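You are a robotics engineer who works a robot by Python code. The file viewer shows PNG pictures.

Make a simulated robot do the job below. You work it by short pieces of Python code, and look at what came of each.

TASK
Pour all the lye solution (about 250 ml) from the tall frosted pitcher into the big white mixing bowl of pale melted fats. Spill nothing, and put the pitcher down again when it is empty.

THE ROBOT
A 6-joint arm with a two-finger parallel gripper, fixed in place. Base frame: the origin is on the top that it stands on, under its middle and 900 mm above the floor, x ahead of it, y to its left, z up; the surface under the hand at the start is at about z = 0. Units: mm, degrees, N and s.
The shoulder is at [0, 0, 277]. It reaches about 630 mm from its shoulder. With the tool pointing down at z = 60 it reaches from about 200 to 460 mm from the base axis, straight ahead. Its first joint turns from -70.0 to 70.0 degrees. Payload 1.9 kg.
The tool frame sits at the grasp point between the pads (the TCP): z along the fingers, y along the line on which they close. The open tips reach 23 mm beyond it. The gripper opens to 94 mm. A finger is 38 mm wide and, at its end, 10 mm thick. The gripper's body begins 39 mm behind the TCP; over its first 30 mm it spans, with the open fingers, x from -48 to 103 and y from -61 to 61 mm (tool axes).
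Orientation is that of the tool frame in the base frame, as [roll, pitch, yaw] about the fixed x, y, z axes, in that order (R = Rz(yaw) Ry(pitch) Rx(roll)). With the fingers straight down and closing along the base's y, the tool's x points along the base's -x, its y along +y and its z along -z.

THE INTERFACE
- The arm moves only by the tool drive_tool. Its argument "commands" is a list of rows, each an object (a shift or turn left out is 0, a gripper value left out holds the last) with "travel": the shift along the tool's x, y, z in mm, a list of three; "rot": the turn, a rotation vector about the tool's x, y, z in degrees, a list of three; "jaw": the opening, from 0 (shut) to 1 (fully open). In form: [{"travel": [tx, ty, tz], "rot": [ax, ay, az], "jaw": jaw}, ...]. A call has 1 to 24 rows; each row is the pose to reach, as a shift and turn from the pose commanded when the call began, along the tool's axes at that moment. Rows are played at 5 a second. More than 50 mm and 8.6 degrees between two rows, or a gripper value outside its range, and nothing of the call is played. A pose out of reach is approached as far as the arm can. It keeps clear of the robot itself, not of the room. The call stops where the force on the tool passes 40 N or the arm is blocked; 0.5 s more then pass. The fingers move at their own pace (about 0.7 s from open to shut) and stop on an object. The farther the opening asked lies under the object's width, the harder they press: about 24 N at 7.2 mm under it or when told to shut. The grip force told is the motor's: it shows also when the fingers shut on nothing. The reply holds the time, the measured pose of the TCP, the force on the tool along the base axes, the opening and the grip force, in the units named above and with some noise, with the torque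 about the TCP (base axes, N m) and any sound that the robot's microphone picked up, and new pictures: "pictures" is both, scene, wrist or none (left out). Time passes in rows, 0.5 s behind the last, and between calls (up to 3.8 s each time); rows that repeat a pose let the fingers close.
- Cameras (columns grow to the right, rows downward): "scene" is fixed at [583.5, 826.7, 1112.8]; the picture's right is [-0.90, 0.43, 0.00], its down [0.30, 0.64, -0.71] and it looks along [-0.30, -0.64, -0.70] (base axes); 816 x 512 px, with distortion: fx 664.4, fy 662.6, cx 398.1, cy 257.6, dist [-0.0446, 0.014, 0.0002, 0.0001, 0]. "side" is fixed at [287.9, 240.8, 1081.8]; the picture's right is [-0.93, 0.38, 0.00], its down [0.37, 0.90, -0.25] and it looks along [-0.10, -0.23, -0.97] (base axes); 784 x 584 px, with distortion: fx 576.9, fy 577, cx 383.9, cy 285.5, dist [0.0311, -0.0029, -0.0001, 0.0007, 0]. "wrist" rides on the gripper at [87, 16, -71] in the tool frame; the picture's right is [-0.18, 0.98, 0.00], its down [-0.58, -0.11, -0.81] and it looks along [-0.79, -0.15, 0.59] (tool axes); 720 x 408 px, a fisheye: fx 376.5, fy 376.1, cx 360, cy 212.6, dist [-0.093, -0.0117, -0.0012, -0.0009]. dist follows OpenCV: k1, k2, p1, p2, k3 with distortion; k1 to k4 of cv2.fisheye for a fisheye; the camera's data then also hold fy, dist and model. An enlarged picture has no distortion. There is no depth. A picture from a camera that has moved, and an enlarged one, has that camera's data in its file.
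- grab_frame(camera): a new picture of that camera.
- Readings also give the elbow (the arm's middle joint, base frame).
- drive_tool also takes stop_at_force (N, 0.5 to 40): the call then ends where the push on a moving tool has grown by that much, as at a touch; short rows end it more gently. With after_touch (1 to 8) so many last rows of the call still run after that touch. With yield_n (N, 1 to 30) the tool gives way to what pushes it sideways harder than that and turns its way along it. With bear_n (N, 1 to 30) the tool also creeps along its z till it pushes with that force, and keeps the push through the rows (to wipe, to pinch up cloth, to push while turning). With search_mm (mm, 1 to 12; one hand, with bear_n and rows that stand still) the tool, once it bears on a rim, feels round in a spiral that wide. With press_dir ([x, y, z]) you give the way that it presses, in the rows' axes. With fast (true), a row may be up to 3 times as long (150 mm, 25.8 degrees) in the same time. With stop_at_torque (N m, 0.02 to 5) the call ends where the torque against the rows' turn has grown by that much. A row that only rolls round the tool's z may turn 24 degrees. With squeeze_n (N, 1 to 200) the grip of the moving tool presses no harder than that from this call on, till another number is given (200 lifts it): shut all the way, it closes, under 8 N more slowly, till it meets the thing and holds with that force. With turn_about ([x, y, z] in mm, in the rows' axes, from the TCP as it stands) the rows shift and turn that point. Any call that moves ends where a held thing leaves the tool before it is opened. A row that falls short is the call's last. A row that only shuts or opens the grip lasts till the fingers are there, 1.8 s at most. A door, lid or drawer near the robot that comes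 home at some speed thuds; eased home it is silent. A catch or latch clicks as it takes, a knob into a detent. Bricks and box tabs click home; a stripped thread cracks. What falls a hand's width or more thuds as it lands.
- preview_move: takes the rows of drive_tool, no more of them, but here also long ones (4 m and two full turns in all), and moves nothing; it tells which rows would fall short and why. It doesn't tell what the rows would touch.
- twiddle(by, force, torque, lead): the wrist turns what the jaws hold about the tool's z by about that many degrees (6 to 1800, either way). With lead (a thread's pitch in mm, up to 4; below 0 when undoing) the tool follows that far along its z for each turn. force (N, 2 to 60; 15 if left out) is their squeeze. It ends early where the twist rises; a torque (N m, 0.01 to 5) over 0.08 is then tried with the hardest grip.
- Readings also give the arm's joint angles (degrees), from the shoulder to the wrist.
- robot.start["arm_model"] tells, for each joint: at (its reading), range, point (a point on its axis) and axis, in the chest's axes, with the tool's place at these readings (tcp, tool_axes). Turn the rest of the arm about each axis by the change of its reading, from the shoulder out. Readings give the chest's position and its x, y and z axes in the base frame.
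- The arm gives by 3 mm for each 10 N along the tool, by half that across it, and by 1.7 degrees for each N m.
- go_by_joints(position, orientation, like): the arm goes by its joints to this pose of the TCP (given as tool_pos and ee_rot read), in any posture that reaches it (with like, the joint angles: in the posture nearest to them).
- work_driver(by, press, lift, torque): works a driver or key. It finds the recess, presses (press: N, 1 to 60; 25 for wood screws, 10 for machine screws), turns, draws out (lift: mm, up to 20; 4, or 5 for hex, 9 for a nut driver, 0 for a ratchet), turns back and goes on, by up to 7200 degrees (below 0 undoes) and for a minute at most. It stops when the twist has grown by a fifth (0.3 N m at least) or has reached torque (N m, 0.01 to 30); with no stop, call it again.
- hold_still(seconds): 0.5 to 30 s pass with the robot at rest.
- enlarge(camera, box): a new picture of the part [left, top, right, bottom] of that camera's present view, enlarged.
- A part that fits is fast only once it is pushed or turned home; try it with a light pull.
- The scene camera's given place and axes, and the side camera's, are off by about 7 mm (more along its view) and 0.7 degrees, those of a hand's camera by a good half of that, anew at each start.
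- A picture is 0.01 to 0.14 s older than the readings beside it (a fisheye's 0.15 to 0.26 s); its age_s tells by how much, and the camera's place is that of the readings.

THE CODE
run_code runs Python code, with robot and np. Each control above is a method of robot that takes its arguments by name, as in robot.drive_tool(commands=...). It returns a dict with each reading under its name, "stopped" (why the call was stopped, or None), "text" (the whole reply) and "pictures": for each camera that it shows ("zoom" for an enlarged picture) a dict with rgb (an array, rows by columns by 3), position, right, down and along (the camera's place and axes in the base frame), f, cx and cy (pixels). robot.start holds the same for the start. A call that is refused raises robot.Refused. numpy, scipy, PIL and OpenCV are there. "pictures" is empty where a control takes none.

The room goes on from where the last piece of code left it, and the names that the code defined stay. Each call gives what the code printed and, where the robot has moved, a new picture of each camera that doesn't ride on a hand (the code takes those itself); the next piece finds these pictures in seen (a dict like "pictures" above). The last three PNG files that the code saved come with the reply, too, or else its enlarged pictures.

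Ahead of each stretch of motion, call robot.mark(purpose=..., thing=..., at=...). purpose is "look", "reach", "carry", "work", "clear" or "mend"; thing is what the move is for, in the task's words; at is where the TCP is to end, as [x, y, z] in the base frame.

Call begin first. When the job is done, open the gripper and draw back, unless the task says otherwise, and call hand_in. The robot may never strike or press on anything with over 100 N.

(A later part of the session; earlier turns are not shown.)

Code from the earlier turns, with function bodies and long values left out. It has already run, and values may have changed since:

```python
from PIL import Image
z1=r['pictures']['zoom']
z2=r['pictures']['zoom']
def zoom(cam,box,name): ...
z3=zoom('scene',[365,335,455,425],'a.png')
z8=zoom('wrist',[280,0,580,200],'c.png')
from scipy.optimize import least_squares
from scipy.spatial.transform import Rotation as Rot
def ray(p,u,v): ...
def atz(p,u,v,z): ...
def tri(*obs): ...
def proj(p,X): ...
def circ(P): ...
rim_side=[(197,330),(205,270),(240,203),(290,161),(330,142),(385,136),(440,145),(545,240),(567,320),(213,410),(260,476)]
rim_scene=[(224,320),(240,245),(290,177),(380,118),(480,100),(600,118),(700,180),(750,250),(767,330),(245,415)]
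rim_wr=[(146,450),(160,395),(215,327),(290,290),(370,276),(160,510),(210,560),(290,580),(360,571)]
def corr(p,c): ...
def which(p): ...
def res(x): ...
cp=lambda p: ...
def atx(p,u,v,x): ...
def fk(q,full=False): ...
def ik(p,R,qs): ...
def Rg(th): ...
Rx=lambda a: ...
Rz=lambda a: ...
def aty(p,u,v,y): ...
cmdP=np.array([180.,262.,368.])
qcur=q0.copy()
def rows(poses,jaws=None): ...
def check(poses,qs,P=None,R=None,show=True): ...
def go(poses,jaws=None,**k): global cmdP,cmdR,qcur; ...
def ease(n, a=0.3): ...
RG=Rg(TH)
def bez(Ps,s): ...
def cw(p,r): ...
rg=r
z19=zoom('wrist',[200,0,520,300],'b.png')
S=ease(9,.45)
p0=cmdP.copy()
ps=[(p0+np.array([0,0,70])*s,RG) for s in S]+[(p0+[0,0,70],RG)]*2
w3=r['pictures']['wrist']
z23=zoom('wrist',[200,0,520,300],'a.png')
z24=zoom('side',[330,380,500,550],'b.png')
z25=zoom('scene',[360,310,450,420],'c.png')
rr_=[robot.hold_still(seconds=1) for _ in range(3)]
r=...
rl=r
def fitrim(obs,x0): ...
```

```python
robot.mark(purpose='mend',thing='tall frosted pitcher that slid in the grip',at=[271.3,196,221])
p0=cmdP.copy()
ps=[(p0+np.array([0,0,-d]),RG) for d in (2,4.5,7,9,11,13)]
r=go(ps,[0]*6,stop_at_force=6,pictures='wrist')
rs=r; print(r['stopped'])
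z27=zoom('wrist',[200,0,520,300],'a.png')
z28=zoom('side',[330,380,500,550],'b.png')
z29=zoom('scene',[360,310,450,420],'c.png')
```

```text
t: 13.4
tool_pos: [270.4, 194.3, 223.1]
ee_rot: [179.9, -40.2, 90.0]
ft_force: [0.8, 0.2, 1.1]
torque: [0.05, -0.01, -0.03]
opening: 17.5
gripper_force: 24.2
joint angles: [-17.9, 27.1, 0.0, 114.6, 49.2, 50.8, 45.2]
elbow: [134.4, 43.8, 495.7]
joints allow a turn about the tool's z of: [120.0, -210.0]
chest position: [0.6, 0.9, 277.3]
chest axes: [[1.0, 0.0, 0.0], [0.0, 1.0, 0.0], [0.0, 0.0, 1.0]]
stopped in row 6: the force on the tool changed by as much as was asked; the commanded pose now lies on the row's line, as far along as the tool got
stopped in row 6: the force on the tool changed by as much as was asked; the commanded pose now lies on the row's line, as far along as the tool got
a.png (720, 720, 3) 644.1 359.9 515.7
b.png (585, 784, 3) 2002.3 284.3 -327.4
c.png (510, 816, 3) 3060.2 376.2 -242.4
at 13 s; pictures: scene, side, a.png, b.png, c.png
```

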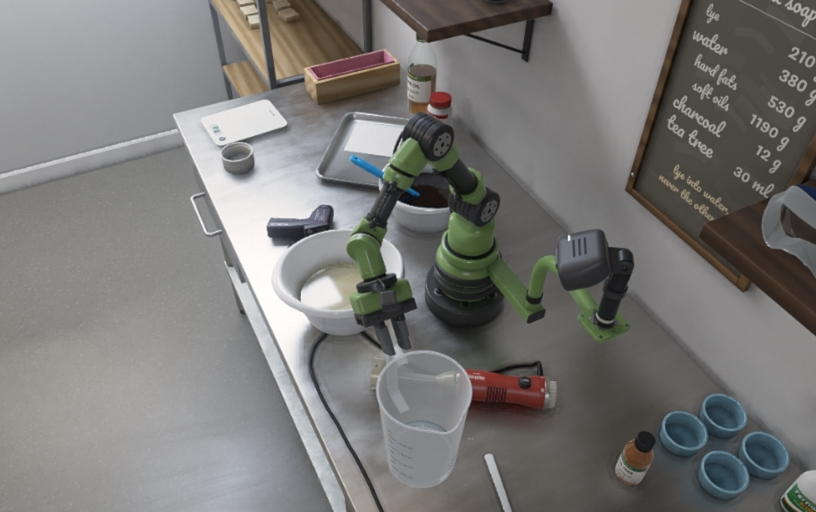

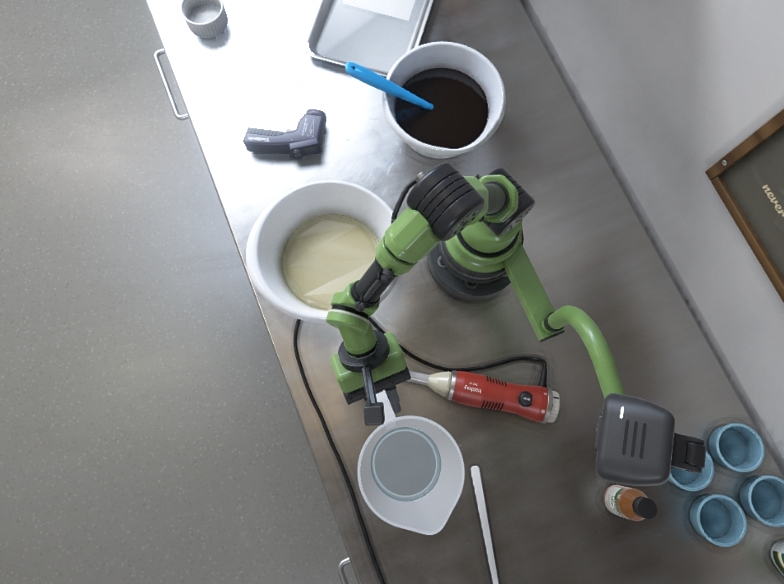

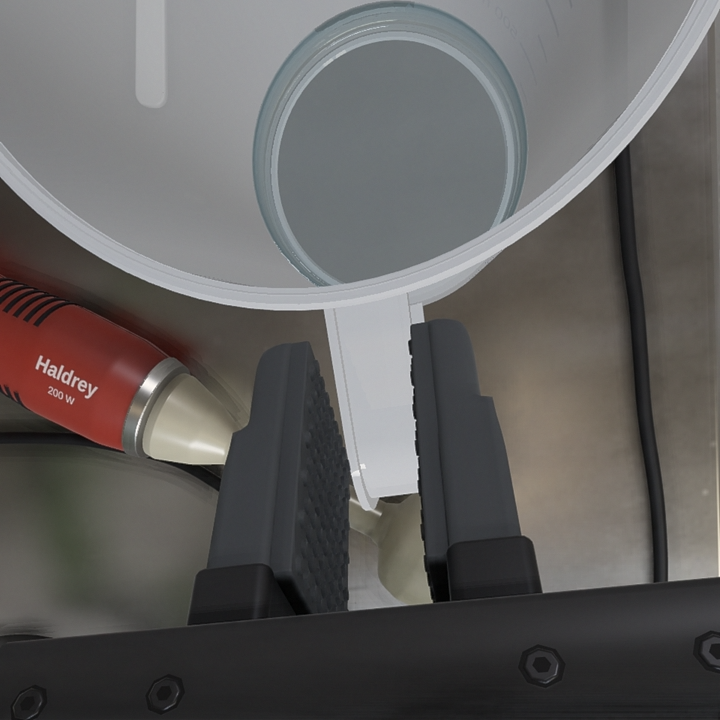

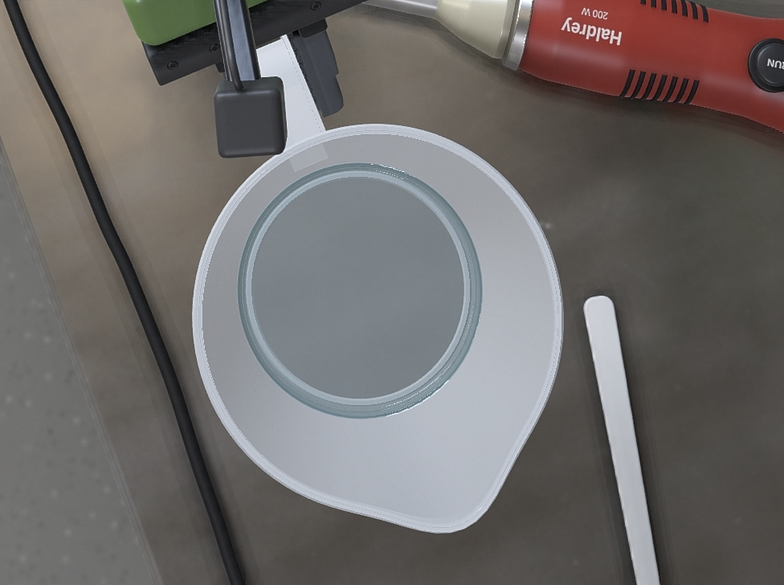

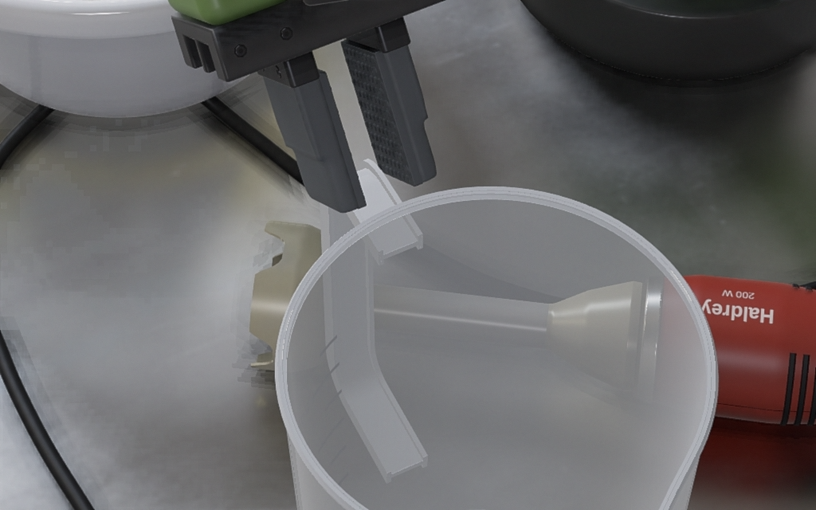

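```python
print('base',circ([atz(cp(z28),*uv,3) for uv in [(251,287),(358,177),(464,287),(358,398)]]))
print('rim',circ([atz(cp(z28),*uv,221) for uv in [(192,318),(201,258),(236,191),(326,130),(381,124),(470,150),(537,220),(563,318),(209,398),(256,464)]]))
q=cw(z27,rs)
print('corner',atz(q,367,511,186), 'before',atz(cw(z19,rg),314,575,186))
print('root',atz(q,325,309,202),atz(q,408,294,202))
# outline of the base in the scene picture
for R_ in (58,60,62): 
    a=np.radians(np.arange(0,360,3)); uv=proj(cp(z1),np.stack([270.6+R_*np.cos(a),310.2+R_*np.sin(a),0*a],1)); print(R_,uv[uv[:,1].argmax()])
z30=zoom('scene',[375,440,465,500],'a.png')
```

```text
base (array([270.41, 304.49,  54.64]), np.float64(0.2))
rim (array([270.7 , 304.95,  75.96]), np.float64(0.2))
corner [262.25 180.59 186.  ] before [261.9  187.99 186.  ]
root [261.79 227.64 202.  ] [279.03 227.96 202.  ]
58 [400.53 478.3 ]
60 [400.58 481.35]
62 [400.63 484.4 ]
a.png (510, 816, 3) 5548.8 224.0 -1532.2
at 13 s; pictures: a.png
```

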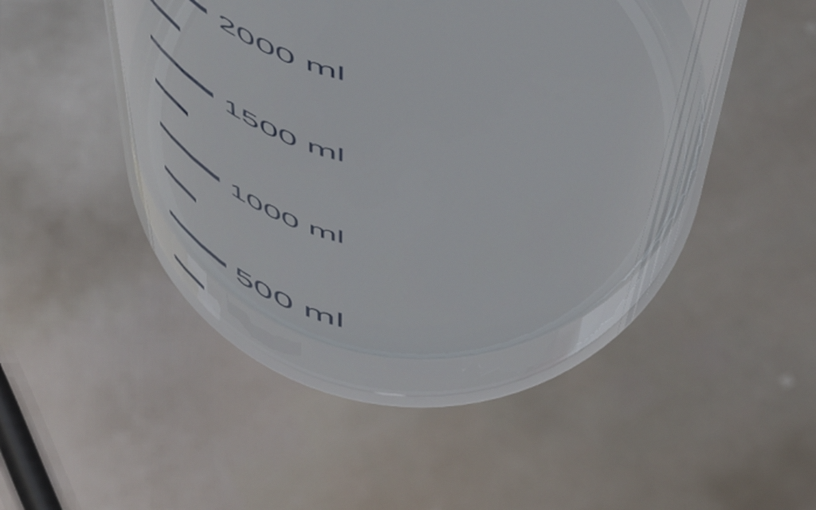

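```python
cmdP=np.array([271.3,196,224.0])
G2=np.array([271.6,188.2,163.0])
robot.mark(purpose='mend',thing='handle of the tall frosted pitcher',at=[float(v) for v in G2])
p0=cmdP.copy(); S=ease(6,.4)
ps=[(p0,RG)]+[(p0+(G2-p0)*s,RG) for s in S]+[(G2,RG)]*4
jw=[.34]*8+[0,0,0]
r=go(ps,jw,pictures='wrist'); rg2=r
z31=zoom('wrist',[200,0,520,300],'a.png')
z32=zoom('scene',[360,310,450,420],'b.png')
```

```text
t: 16.4
tool_pos: [269.4, 188.0, 162.7]
ee_rot: [179.9, -40.2, 90.0]
ft_force: [-0.2, 0.3, 0.8]
mean force: [0.45, -0.18, -0.21]
torque: [0.0, 0.0, -0.02]
opening: 17.6
gripper_force: 23.5
joint angles: [-16.5, 37.8, 0.0, 118.4, 65.3, 45.7, 25.7]
elbow: [173.1, 48.9, 462.9]
joints allow a turn about the tool's z of: [140.0, -190.0]
chest position: [0.6, 0.9, 277.3]
chest axes: [[1.0, 0.0, 0.0], [0.0, 1.0, 0.0], [0.0, 0.0, 1.0]]
a.png (720, 720, 3) 644.1 359.9 515.7
b.png (510, 816, 3) 3060.2 376.2 -242.4
at 16 s; pictures: scene, side, a.png, b.png
```

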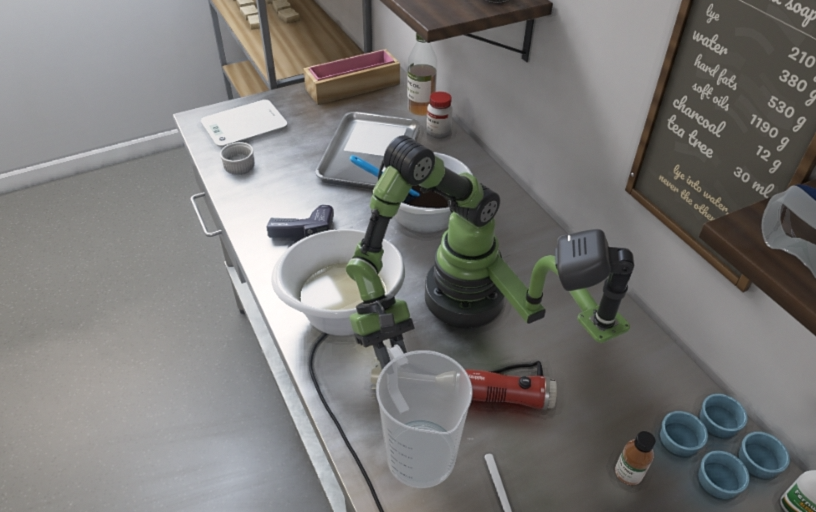

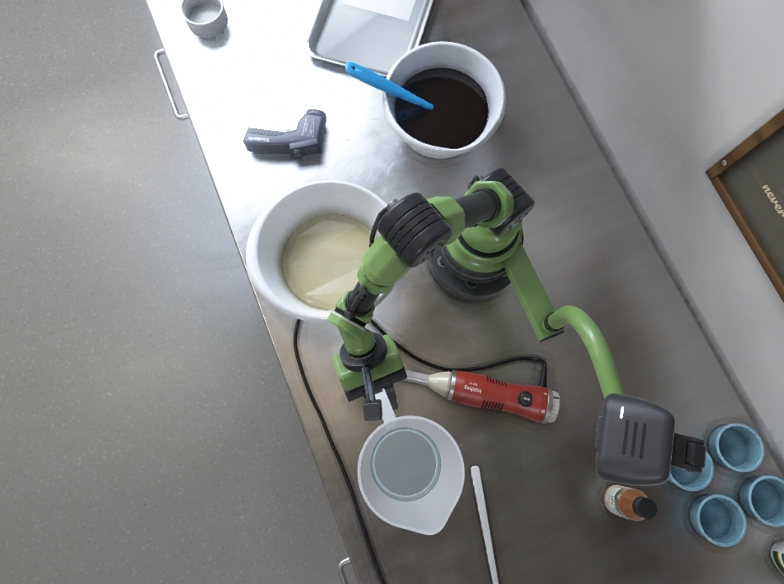

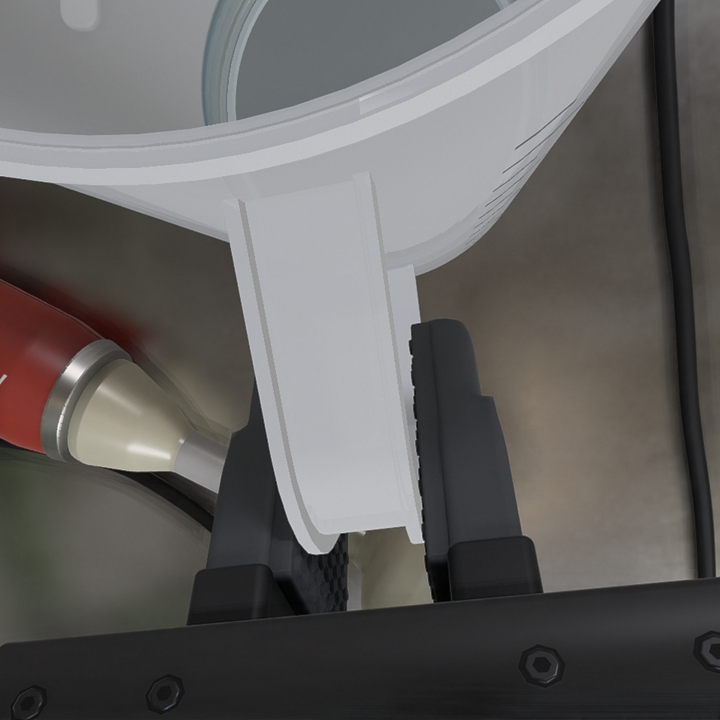

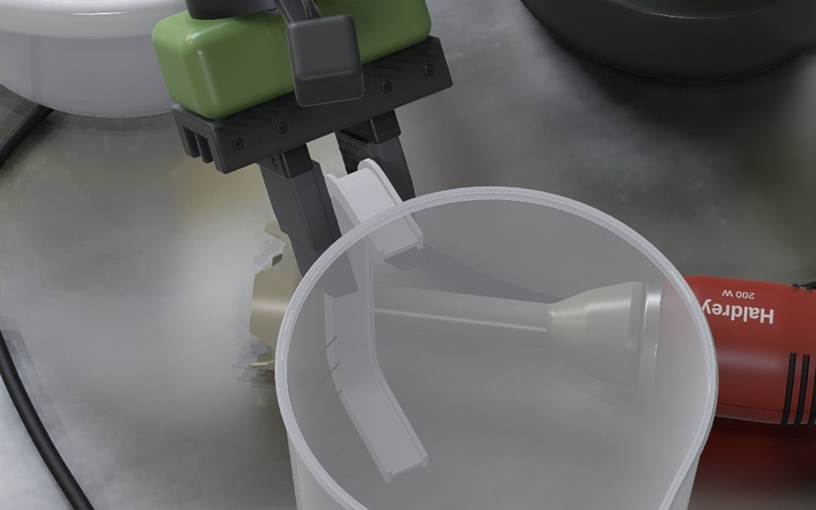

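```python
EDGE=np.array([0,176.5,-162.5]); E0=G2+EDGE
def pose_edge(t,dz=0,dy=0): return (E0+[0,dy,dz]-Rx(-t)@EDGE, Rx(-t)@RG)
n=17; S=ease(n,.3)
sm=lambda u:np.clip(u,0,1)**2*(3-2*np.clip(u,0,1))
ps=[]
for s in S:
    u=s*1.35
    t=30*(u if u<.8 else .8+.2*(1-(1-min(1,(u-.8)/.4))**2))
    dz=0 if u<.85 else 25*((u-.85)/.5)**1.6
    ps.append(pose_edge(t,dz,-.4*dz))
check(ps,qcur)
robot.mark(purpose='carry',thing='tall frosted pitcher of lye solution',at=[float(v) for v in ps[-1][0]])
ps+= [ps[-1]]*2
r=go(ps,[0]*len(ps),pictures='wrist'); r5=r
z33=zoom('wrist',[200,0,520,300],'a.png')
z34=zoom('scene',[320,290,520,510],'b.png')
```

```text
[272. 189. 164.] d 1 a 0.2 [-17.  38. 118.  64.  46.  28.] dq 2 e 0.0
[272. 191. 166.] d 3 a 0.8 [-18.  37. 117.  63.  45.  30.] dq 3 e 0.0
[272. 196. 171.] d 7 a 1.7 [-19.  36. 116.  60.  43.  36.] dq 6 e 0.0
[272. 204. 179.] d 11 a 2.6 [-22.  34. 114.  54.  42.  46.] dq 10 e 0.0
[272. 214. 187.] d 13 a 3.2 [-25.  33. 111.  45.  41.  58.] dq 12 e 0.0
[272. 225. 196.] d 14 a 3.3 [-28.  32. 107.  35.  41.  71.] dq 13 e 0.0
[272. 237. 204.] d 14 a 3.3 [-32.  32. 103.  25.  43.  83.] dq 12 e 0.0
[272. 249. 211.] d 14 a 3.3 [-35.  33.  98.  16.  47.  93.] dq 10 e 0.0
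[272. 262. 217.] d 14 a 3.3 [-38.  34.  92.   7.  52. 101.] dq 9 e 0.0
[272. 274. 223.] d 14 a 3.3 [-40.  36.  86.  -1.  58. 106.] dq 8 e 0.0
[272. 283. 229.] d 11 a 2.5 [-42.  38.  80.  -6.  63. 109.] dq 6 e 0.0
[272. 288. 235.] d 8 a 1.6 [-43.  39.  76. -10.  68. 110.] dq 5 e 0.0
[272. 288. 242.] d 7 a 0.6 [-44.  39.  75. -11.  71. 110.] dq 3 e 0.0
[272. 286. 248.] d 6 a 0.0 [-43.  38.  74. -12.  72. 110.] dq 1 e 0.0
[272. 284. 252.] d 4 a 0.0 [-43.  37.  74. -12.  73. 109.] dq 1 e 0.0
[272. 283. 254.] d 2 a 0.0 [-43.  37.  74. -12.  73. 109.] dq 0 e 0.0
[272. 283. 254.] d 1 a 0.0 [-43.  37.  74. -12.  74. 109.] dq 0 e 0.0
t: 20.3
tool_pos: [270.2, 281.5, 254.8]
ee_rot: [179.9, -9.9, 89.7]
ft_force: [-0.2, -0.9, -4.6]
mean force: [-0.02, -0.18, -4.87]
torque: [-0.27, 0.02, 0.01]
opening: 17.6
gripper_force: 24.3
joint angles: [-43.1, 36.5, 0.0, 74.7, -12.4, 73.3, 109.7]
elbow: [125.7, 117.7, 468.7]
joints allow a turn about the tool's z of: [60.0, -280.0]
chest position: [0.6, 0.9, 277.3]
chest axes: [[1.0, 0.0, 0.0], [0.0, 1.0, 0.0], [0.0, 0.0, 1.0]]
a.png (720, 720, 3) 644.1 359.9 515.7
b.png (510, 816, 3) 1522.6 357.4 -74.5
at 20 s; pictures: scene, side, a.png, b.png
```

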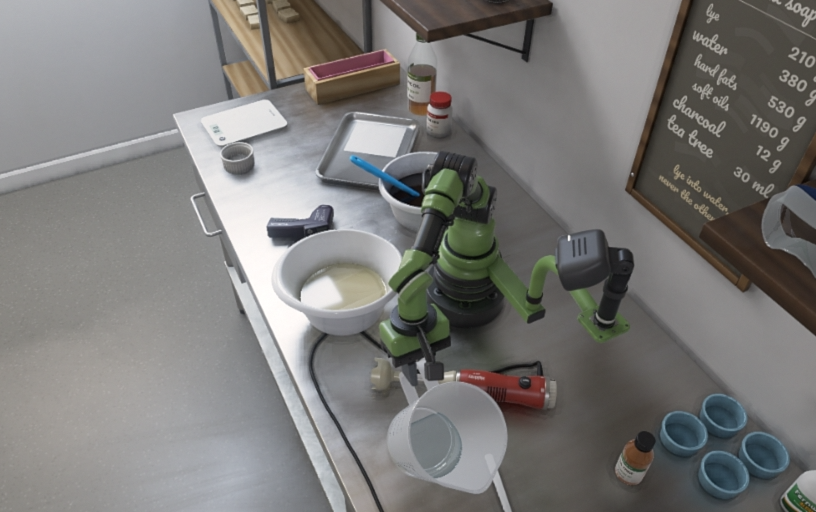

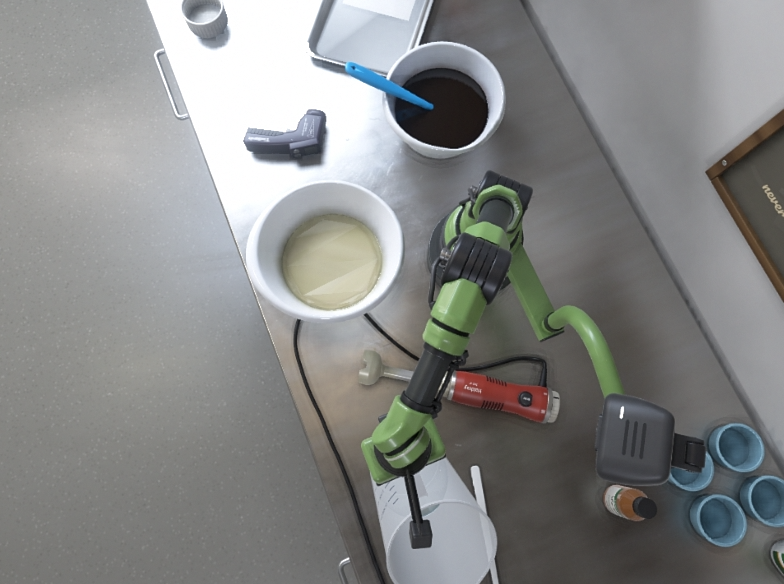

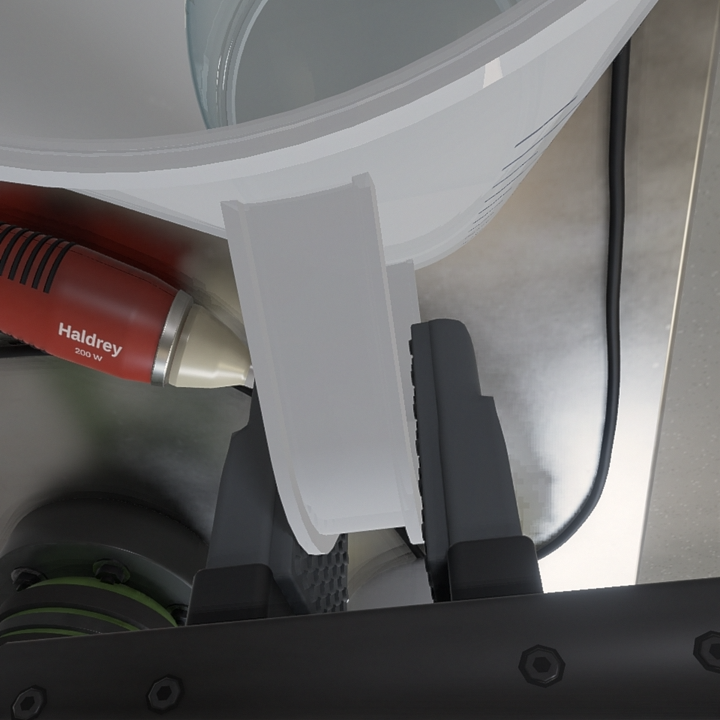

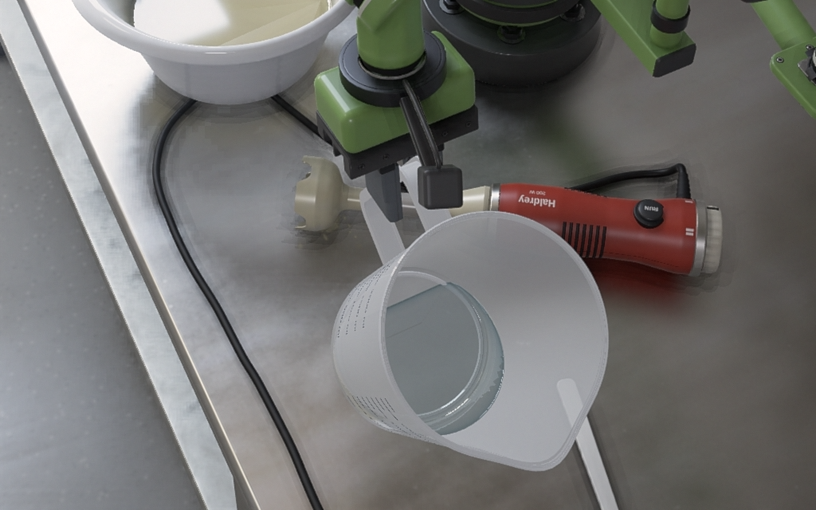

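```python
CEN=np.array([0,116.7,-162.7]); LIP=CEN+[0,88,218]
a=np.radians(np.arange(0,360,5)); cloud=[]
for z in np.arange(0,222,5.5):
    R_=62+14*z/221+12.5*np.clip(1-np.abs((np.degrees(a)+180)%360-180)/30,0,1)*np.clip((z-160)/58,0,1)
    cloud.append(np.stack([R_*np.sin(a),R_*np.cos(a),z+0*a],1))
for R_ in (20,40,52): cloud.append(np.stack([R_*np.sin(a),R_*np.cos(a),0*a],1))
cloud=np.concatenate(cloud)+CEN
BC=np.array([258,-77.])
def clear(p,t):
    X=cloud@Rx(-t).T+p; rr=np.hypot(*(X[:,:2]-BC).T)
    return np.hypot(np.maximum(np.abs(rr-124)-8,0),np.maximum(X[:,2]-133,0)).min(), X[:,2].min()
def pose_lip(t,y,z): return (np.array([258.8,y,z])-Rx(-t)@LIP, Rx(-t)@RG)
for t in (55,60,65,70,72,75,78,82,86,90,100,108):
    for z in np.arange(120,300,2.):
        p,R=pose_lip(t,-98,z)
        if clear(p,t)[0]>18: print(t,z,p,ik(p,R,[25,12,90,-55,80,55])[0].round(0)); break
```

```text
55 208.0 [ 258.8  -260.71  343.96] [ 40.  26.  69. -38.  90.  25.]
60 196.0 [ 258.8  -248.24  345.63] [ 36.  22.  76. -41.  83.  34.]
65 184.0 [ 258.8  -234.63  346.15] [ 32.  18.  83. -45.  78.  43.]
70 172.0 [ 258.8  -219.98  345.44] [ 28.  15.  90. -51.  74.  52.]
72 168.0 [ 258.8  -213.85  345.59] [ 26.  14.  92. -53.  74.  56.]
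75 162.0 [ 258.8  -204.4   345.41] [ 23.  13.  96. -57.  73.  62.]
78 156.0 [ 258.8  -194.65  344.73] [ 20.  12.  99. -61.  73.  68.]
82 148.0 [ 258.8  -181.25  343.01] [ 15.  11. 103. -67.  74.  75.]
86 140.0 [ 258.8  -167.44  340.34] [ 10.  11. 106. -73.  76.  82.]
90 134.0 [ 258.8 -153.3  338.7] [  6.  11. 109. -78.  80.  88.]
100 120.0 [ 258.8  -116.91  331.19] [ -6.  14. 114. -89.  91. 100.]
108 120.0 [258.8  -87.34 331.77] [-15.  18. 115. -96. 103. 103.]
at 20 s; pictures: none, as the robot has not moved
```

```python
from scipy.interpolate import CubicSpline, PchipInterpolator
def spline_path(W,n,a=.3,wt=3.):
    W=np.array(W,float); d=np.r_[0,np.cumsum(np.linalg.norm(np.diff(W*[1,1,1,wt],axis=0),axis=1))]
    cs=CubicSpline(d,W,bc_type='natural'); u=np.linspace(0,d[-1],600); X=cs(u)
    L=np.r_[0,np.cumsum(np.linalg.norm(np.diff(X*[1,1,1,wt],axis=0),axis=1))]
    return cs(np.interp(ease(n,a)*L[-1],L,u))
pe,_=pose_lip(58,-96,204)
W=[[*cmdP,30],[268,215,330,31],[263,70,392,33],[259,-100,398,40],[258.8,-200,376,50],[*pe,58]]
X=spline_path(W,24,.25)
carry=[(x[:3],Rx(-x[3])@RG) for x in X]
check(carry,qcur)
for x in X: print(round(x[3],1),np.round(clear(x[:3],x[3])),(x[:3]+Rx(-x[3])@LIP).round(0))
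print(robot.preview_move(commands=rows(carry,[0]*24))['text'])
```

```text
[272. 282. 256.] d 2 a 0.0 [-43.  37.  74. -12.  74. 109.] dq 1 e 0.0
[271. 278. 261.] d 6 a 0.1 [-43.  36.  74. -13.  75. 108.] dq 1 e 0.0
[271. 270. 271.] d 13 a 0.1 [-42.  34.  75. -14.  77. 107.] dq 2 e 0.0
[270. 257. 288.] d 21 a 0.2 [-40.  31.  75. -15.  80. 105.] dq 3 e 0.0
[269. 238. 309.] d 28 a 0.3 [-38.  27.  76. -17.  85. 101.] dq 5 e 0.0
[268. 214. 331.] d 32 a 0.3 [-35.  23.  76. -19.  90.  97.] dq 5 e 0.0
[267. 187. 350.] d 33 a 0.3 [-31.  19.  77. -21.  95.  91.] dq 5 e 0.0
[266. 157. 365.] d 33 a 0.3 [-27.  16.  78. -23. 100.  85.] dq 6 e 0.0
[265. 127. 377.] d 33 a 0.4 [-21.  13.  78. -25. 104.  79.] dq 7 e 0.0
[264.  95. 387.] d 33 a 0.5 [-16.  11.  79. -27. 108.  71.] dq 7 e 0.0
[263.  63. 393.] d 33 a 0.6 [ -9.   9.  79. -29. 111.  63.] dq 8 e 0.0
[262.  30. 398.] d 33 a 0.8 [ -3.   8.  78. -31. 114.  56.] dq 8 e 0.0
[261.  -3. 401.] d 33 a 1.0 [  4.   8.  78. -34. 116.  48.] dq 8 e 0.0
[260. -36. 401.] d 33 a 1.3 [ 10.   9.  76. -36. 117.  41.] dq 7 e 0.0
[259. -69. 400.] d 33 a 1.7 [ 16.  10.  75. -37. 117.  35.] dq 6 e 0.0
[ 259. -101.  398.] d 33 a 2.1 [ 21.  12.  73. -39. 116.  30.] dq 5 e 0.0
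[ 259. -133.  394.] d 32 a 2.6 [ 26.  14.  71. -40. 114.  26.] dq 5 e 0.0
[ 259. -164.  388.] d 32 a 3.0 [ 30.  17.  70. -41. 111.  24.] dq 4 e 0.0
[ 259. -194.  379.] d 31 a 3.5 [ 33.  19.  69. -41. 105.  24.] dq 6 e 0.0
[ 259. -218.  368.] d 26 a 3.4 [ 35.  21.  70. -40.  98.  26.] dq 7 e 0.0
[ 259. -235.  358.] d 20 a 2.7 [ 36.  22.  72. -40.  93.  28.] dq 6 e 0.0
[ 259. -245.  352.] d 12 a 1.7 [ 37.  23.  73. -40.  89.  29.] dq 4 e 0.0
[ 259. -250.  349.] d 6 a 0.8 [ 38.  23.  73. -40.  88.  30.] dq 2 e 0.0
[ 259. -251.  348.] d 2 a 0.3 [ 38.  23.  73. -40.  87.  30.] dq 1 e 0.0
30.0 [193.  26.] [272. 487. 202.]
30.1 [189.  31.] [271. 483. 206.]
30.2 [181.  41.] [271. 475. 216.]
30.4 [167.  57.] [270. 461. 232.]
30.7 [147.  78.] [269. 442. 252.]
31.0 [126.  99.] [268. 418. 273.]
31.3 [106. 118.] [267. 390. 291.]
31.7 [ 91. 133.] [266. 361. 305.]
32.1 [ 82. 144.] [265. 329. 315.]
32.5 [ 73. 153.] [264. 297. 323.]
33.2 [ 59. 159.] [263. 264. 328.]
33.9 [ 43. 163.] [262. 231. 330.]
35.0 [ 32. 165.] [261. 196. 329.]
36.3 [ 42. 164.] [260. 162. 325.]
38.0 [ 69. 162.] [259. 127. 318.]
40.1 [ 74. 158.] [259.  91. 308.]
42.6 [ 55. 153.] [259.  55. 296.]
45.7 [ 30. 146.] [259.  18. 280.]
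49.1 [  4. 137.] [259. -18. 260.]
52.5 [ 11. 127.] [259. -49. 239.]
55.3 [ 18. 119.] [259. -73. 222.]
57.0 [ 20. 114.] [259. -87. 211.]
57.7 [ 21. 111.] [259. -94. 206.]
58.0 [ 21. 111.] [259. -96. 204.]
every row is in reach
at 20 s; pictures: scene, side
```

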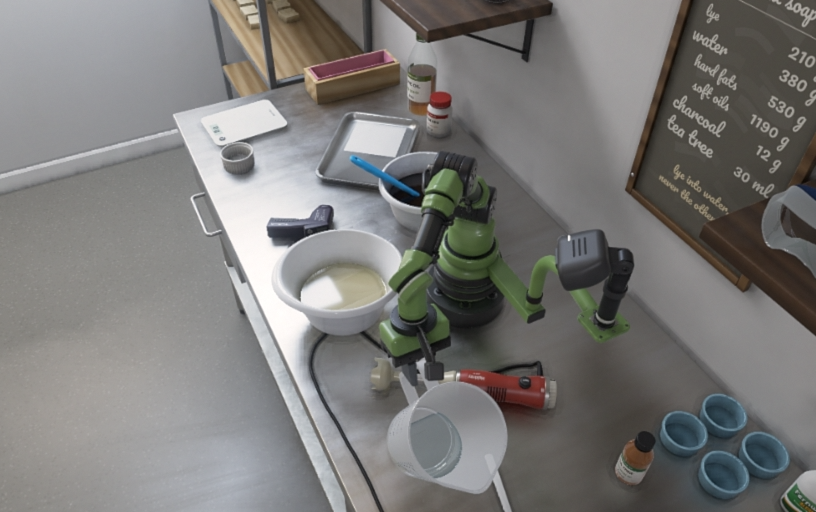

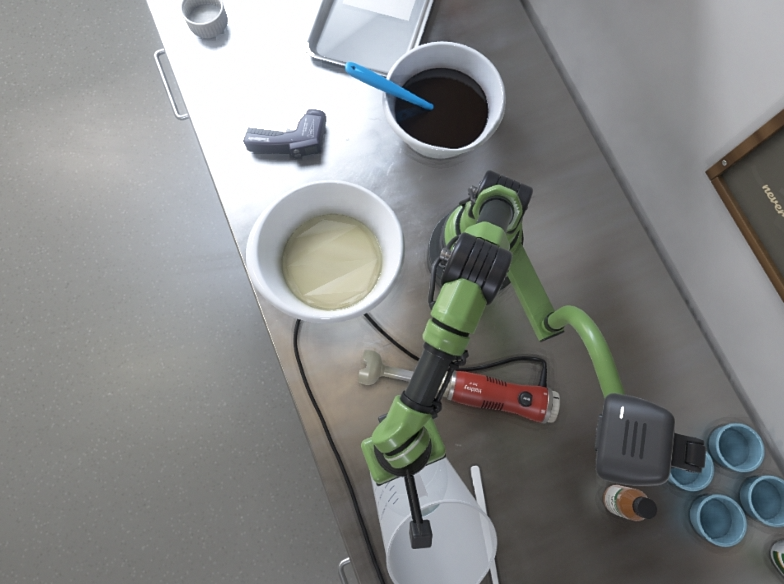

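```python
pe,_=pose_lip(58,-94,224)
W=[[*cmdP,30],[268,215,332,31],[263,70,394,33],[259,-100,405,39],[258.8,-195,397,49],[*pe,58]]
X=spline_path(W,24,.25)
carry=[(x[:3],Rx(-x[3])@RG) for x in X]
qe=check(carry,qcur,show=False)
Xf=spline_path(W,150,.25); cl=min(clear(x[:3],x[3])[0] for x in Xf); print('min clear',cl,pe,qe)
pv=robot.preview_move(commands=rows(carry,[0]*24))['text']; print(pv)
if cl>18 and 'every row' in pv:
    robot.mark(purpose='carry',thing='tall frosted pitcher to the big white mixing bowl',at=[float(v) for v in pe])
    r=go(carry,[0]*24,pictures='wrist'); r6=r
    z35=zoom('wrist',[200,0,520,300],'a.png')
    z36=zoom('scene',[230,110,450,345],'b.png')
    z37=zoom('side',[200,60,450,335],'c.png')
```

```text
min clear 20.254726068766956 [ 258.8  -249.37  368.29] [ 37.39  23.    67.52 -42.76  94.13  25.86]
every row is in reach
t: 26.0
tool_pos: [257.6, -251.4, 366.8]
ee_rot: [-180.0, 17.7, 89.9]
ft_force: [-0.7, -1.1, -4.3]
torque: [0.05, 0.01, -0.02]
opening: 17.6
gripper_force: 24.0
joint angles: [37.8, 23.1, 0.0, 67.8, -42.3, 93.8, 25.9]
elbow: [99.1, -76.9, 503.2]
joints allow a turn about the tool's z of: [140.0, -190.0]
chest position: [0.6, 0.9, 277.3]
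chest axes: [[1.0, 0.0, 0.0], [0.0, 1.0, 0.0], [0.0, 0.0, 1.0]]
a.png (720, 720, 3) 644.1 359.9 515.7
b.png (510, 816, 3) 1431.4 533.9 320.5
c.png (585, 784, 3) 1231.8 517.2 479.0
at 26 s; pictures: scene, side, a.png, b.png, c.png
```

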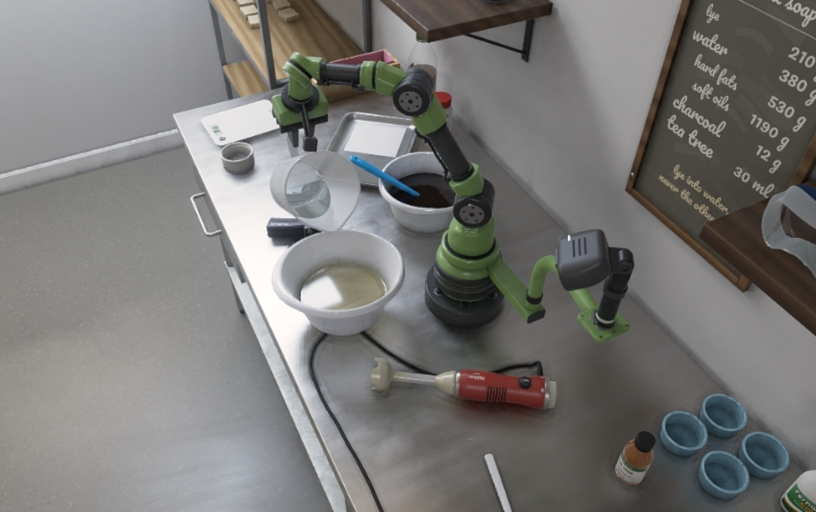

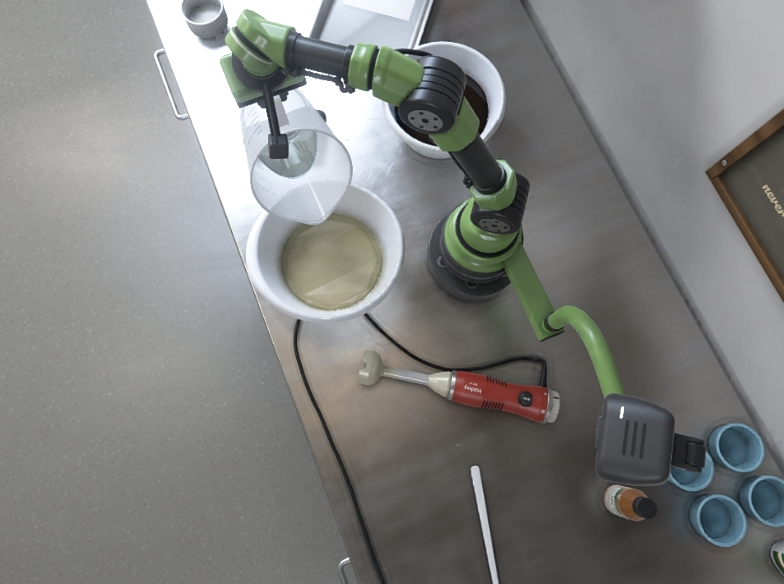

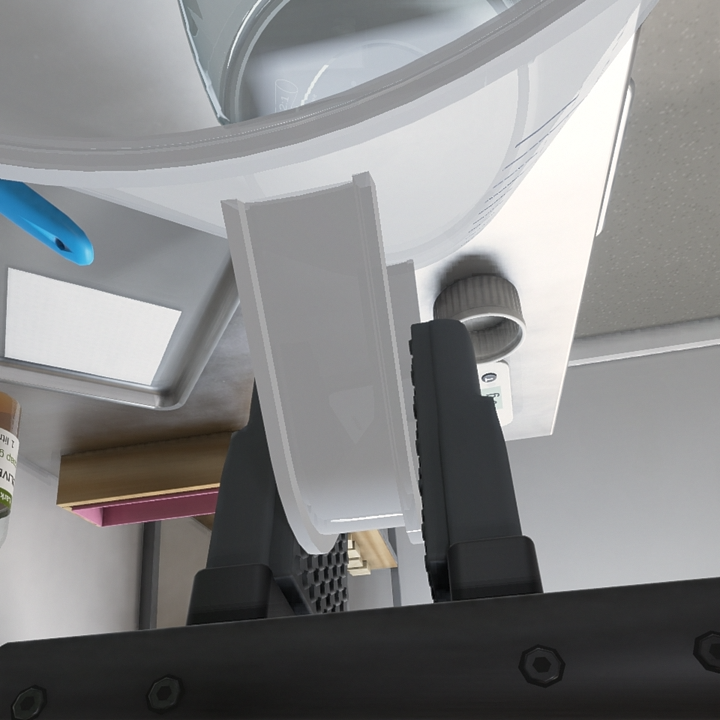

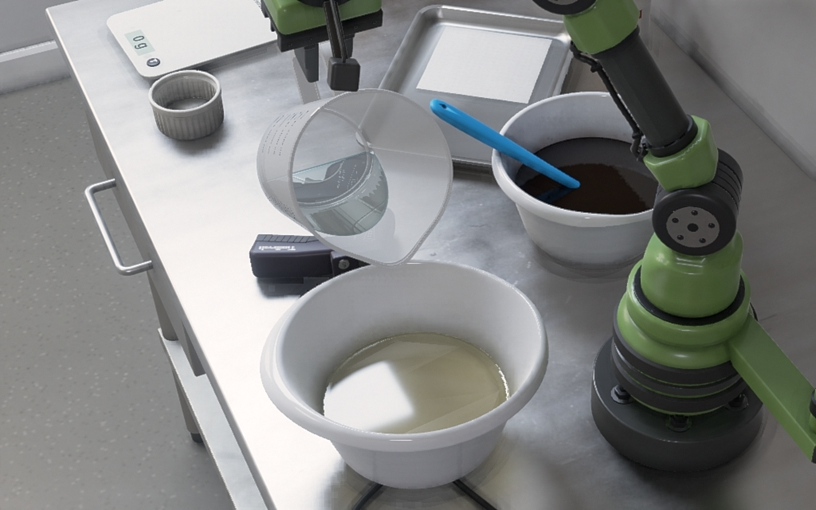

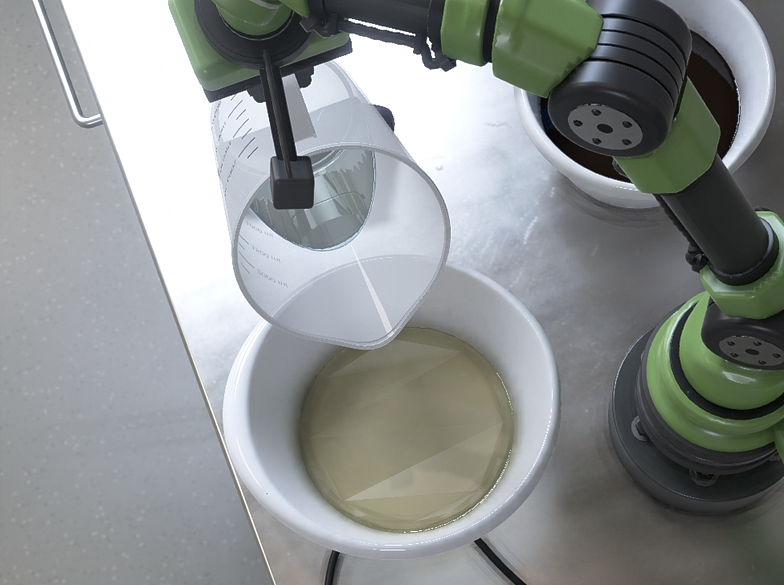

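```python
print('spout',tri((cp(z36),398,264),(cp(z37),379,348)),'expected',cmdP+Rx(-58)@LIP)
print(proj(cp(z36),cmdP+Rx(-58)@LIP+[-1,-2,-1]),proj(cp(z37),cmdP+Rx(-58)@LIP+[-1,-2,-1]))
zl=PchipInterpolator([58,65,70,75,80,86,92,100,110],[224,194,177,164.5,155,148,146,146,146])
yl=PchipInterpolator([58,70,85,110],[-94,-95,-92,-86])
def pp(t): return pose_lip(t,float(yl(t)),float(zl(t)))
T1=[58.5,60,62.3,64.6,66.5,68,69.1,69.9]+list(np.linspace(70.5,77,16))
for t in T1[::3]+[80,85,90,100,108]: p,R=pp(t); print(round(t,1),p,np.round(clear(p,t)))
```

```text
spout (array([260.68, -85.53, 235.37]), [0.3, 0.3]) expected [258.8 -94.  224. ]
[[397.04 266.03]] [[379.86 340.12]]
58.5 [ 258.8  -248.21  367.26] [ 37. 130.]
64.6 [ 258.8  -232.61  356.71] [ 28. 125.]
69.1 [ 258.8  -219.68  351.2 ] [ 23. 126.]
70.9 [ 258.8  -214.11  349.79] [ 22. 128.]
72.2 [ 258.8  -210.01  349.03] [ 21. 129.]
73.5 [ 258.8  -205.77  348.43] [ 21. 131.]
74.8 [ 258.8  -201.42  347.96] [ 21. 133.]
76.1 [ 258.8  -196.97  347.56] [ 20. 135.]
80 [ 258.8  -183.26  346.99] [ 21. 143.]
85 [ 258.8  -164.93  347.78] [ 25. 148.]
90 [ 258.8  -146.2   350.99] [ 32. 146.]
100 [ 258.8  -107.46  357.19] [ 49. 145.]
108 [258.8  -75.86 357.77] [ 64. 145.]
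at 26 s; pictures: none, as the robot has not moved
```

```python
T1=[58.6,60.2,62.4,64.6,66.5,68,69.1,69.9]+list(np.linspace(70.5,78,16))
inc=np.r_[np.full(12,.6),.7,.9,1.2,1.6,2.1,2.6,3,3,2.6,2,1.2,.5]; T2=list(78+np.cumsum(inc)); print(T2[-1])
A=[pp(t) for t in T1]; B=[pp(t) for t in T2]
qe=check(A+B,qcur,show=False); print(qe)
robot.mark(purpose='work',thing='pour the lye solution into the big white mixing bowl',at=[float(v) for v in B[-1][0]])
ra=go(A,[0]*24,pictures='scene')
if ra['stopped'] is None:
    rb=go(B,[0]*24)
    r=robot.hold_still(seconds=2); print(r['text'])
Image.fromarray(ra['pictures']['scene']['rgb'][120:350,230:450]).resize((880,920),Image.LANCZOS).save('a.png')
z38=zoom('scene',[250,150,430,345],'b.png')
z39=zoom('side',[220,100,430,335],'c.png')
```

```text
106.6
[-15.51  14.64 110.25 -96.46 107.42  93.5 ]
t: 31.3
tool_pos: [256.5, -192.0, 346.1]
ee_rot: [179.8, 37.6, 89.8]
ft_force: [0.3, -0.4, -4.5]
torque: [0.26, -0.01, 0.01]
opening: 17.6
gripper_force: 23.9
joint angles: [19.1, 11.1, 0.0, 98.9, -61.1, 73.9, 67.3]
elbow: [68.6, -23.8, 521.7]
joints allow a turn about the tool's z of: [100.0, -240.0]
chest position: [0.6, 0.9, 277.3]
chest axes: [[1.0, 0.0, 0.0], [0.0, 1.0, 0.0], [0.0, 0.0, 1.0]]
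t: 37.6
tool_pos: [257.9, -82.5, 356.5]
ee_rot: [-179.9, 66.4, 90.0]
ft_force: [-0.4, 0.6, -1.4]
torque: [0.17, 0.02, -0.02]
opening: 17.6
gripper_force: 23.4
joint angles: [-15.3, 14.7, 0.0, 110.4, -96.2, 107.0, 93.8]
elbow: [86.8, 25.5, 518.9]
joints allow a turn about the tool's z of: [70.0, -260.0]
chest position: [0.6, 0.9, 277.3]
chest axes: [[1.0, 0.0, 0.0], [0.0, 1.0, 0.0], [0.0, 0.0, 1.0]]
t: 39.9
tool_pos: [258.0, -82.6, 356.6]
ee_rot: [-179.8, 66.4, 90.0]
ft_force: [-0.6, 0.0, -1.6]
mean force: [0.08, 0.11, -1.61]
torque: [0.13, -0.02, -0.04]
opening: 17.6
gripper_force: 23.8
joint angles: [-15.3, 14.7, 0.0, 110.4, -96.3, 107.1, 93.7]
elbow: [86.8, 25.5, 518.9]
chest position: [0.6, 0.9, 277.3]
chest axes: [[1.0, 0.0, 0.0], [0.0, 1.0, 0.0], [0.0, 0.0, 1.0]]
b.png (510, 816, 3) 1727.1 559.5 281.4
c.png (585, 784, 3) 1439.8 538.6 461.1
at 40 s; pictures: scene, side, a.png, b.png, c.png
```

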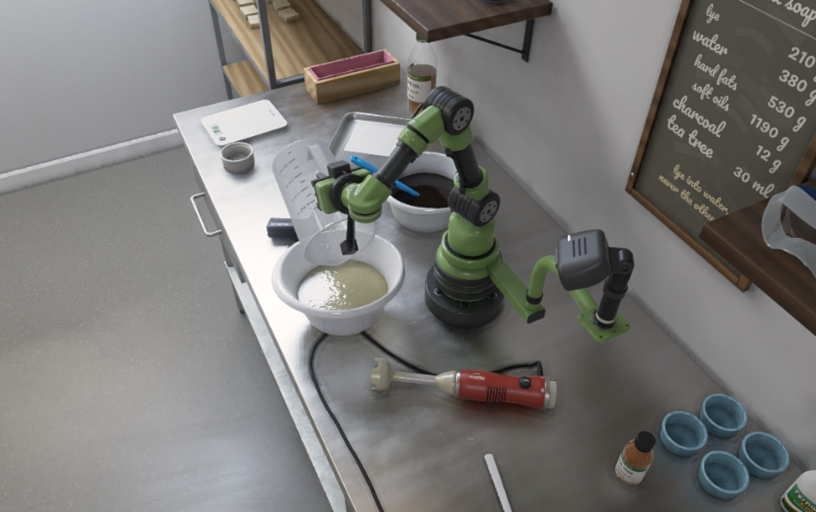

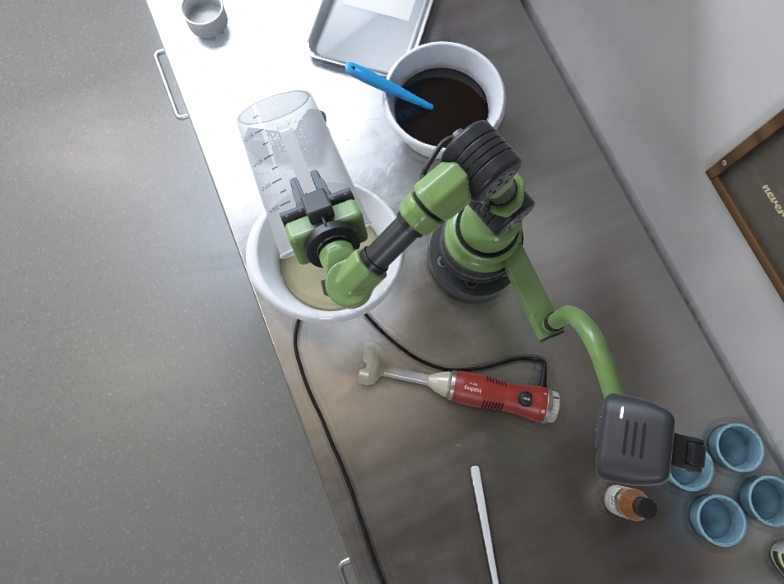

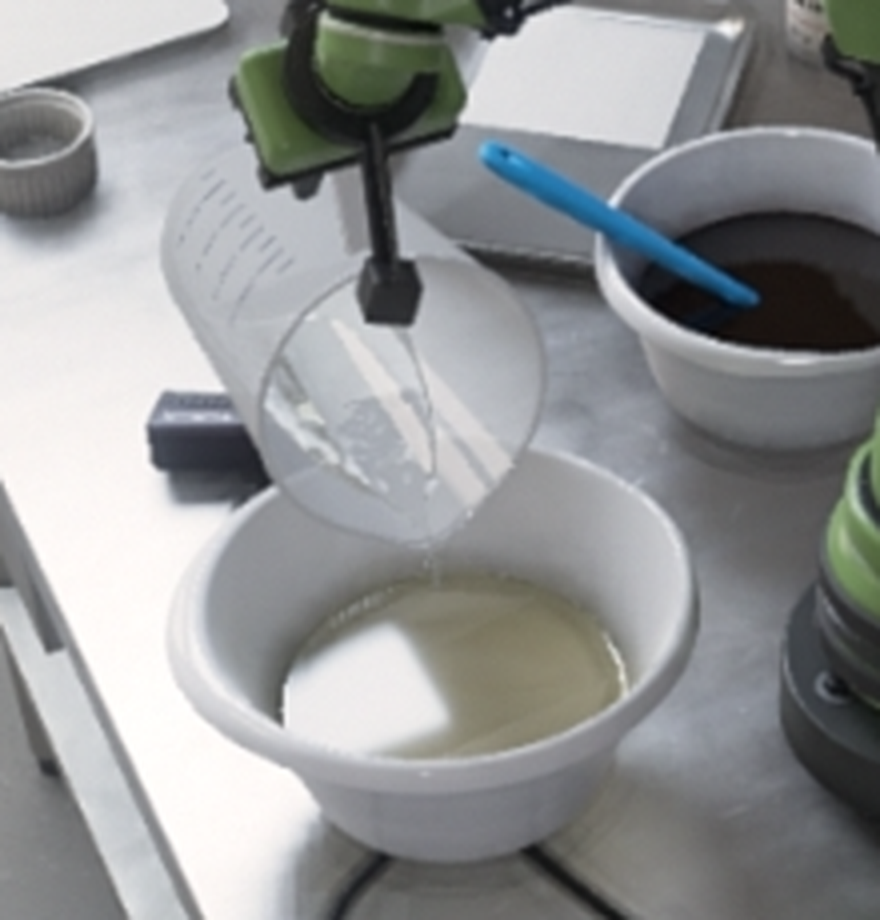

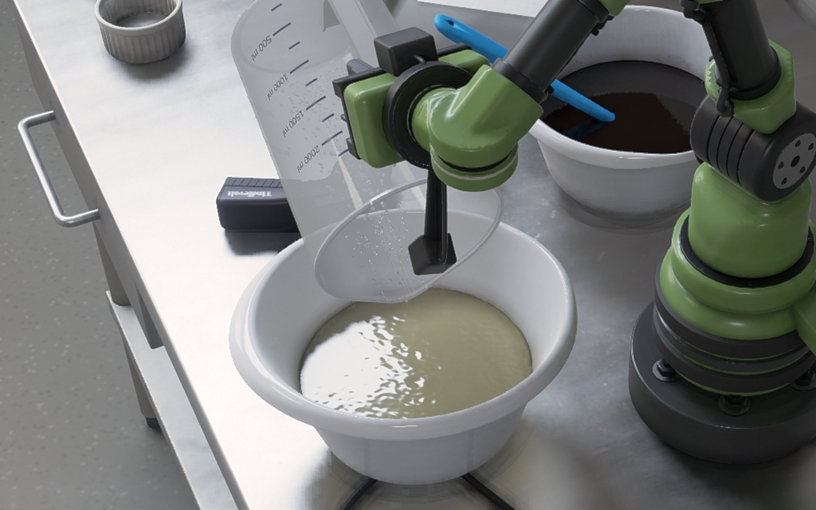

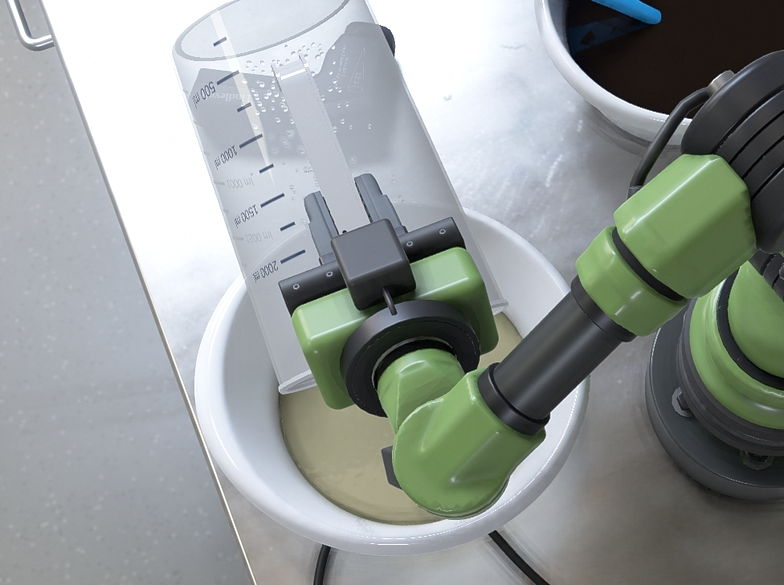

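```python
r=robot.hold_still(seconds=2); print(r['mean force'],r['torque'])
z40=zoom('scene',[295,215,395,300],'a.png')
z41=zoom('wrist',[200,0,520,300],'b.png')
# plan the way back
T3=106.6+(56-106.6)*ease(12,.3)
```

```text
[0.04, 0.03, -1.85] [0.18, 0.01, -0.01]
a.png (510, 816, 3) 3972.0 725.9 255.6
b.png (720, 720, 3) 644.1 359.9 515.7
at 42 s; pictures: scene, side, a.png, b.png
```

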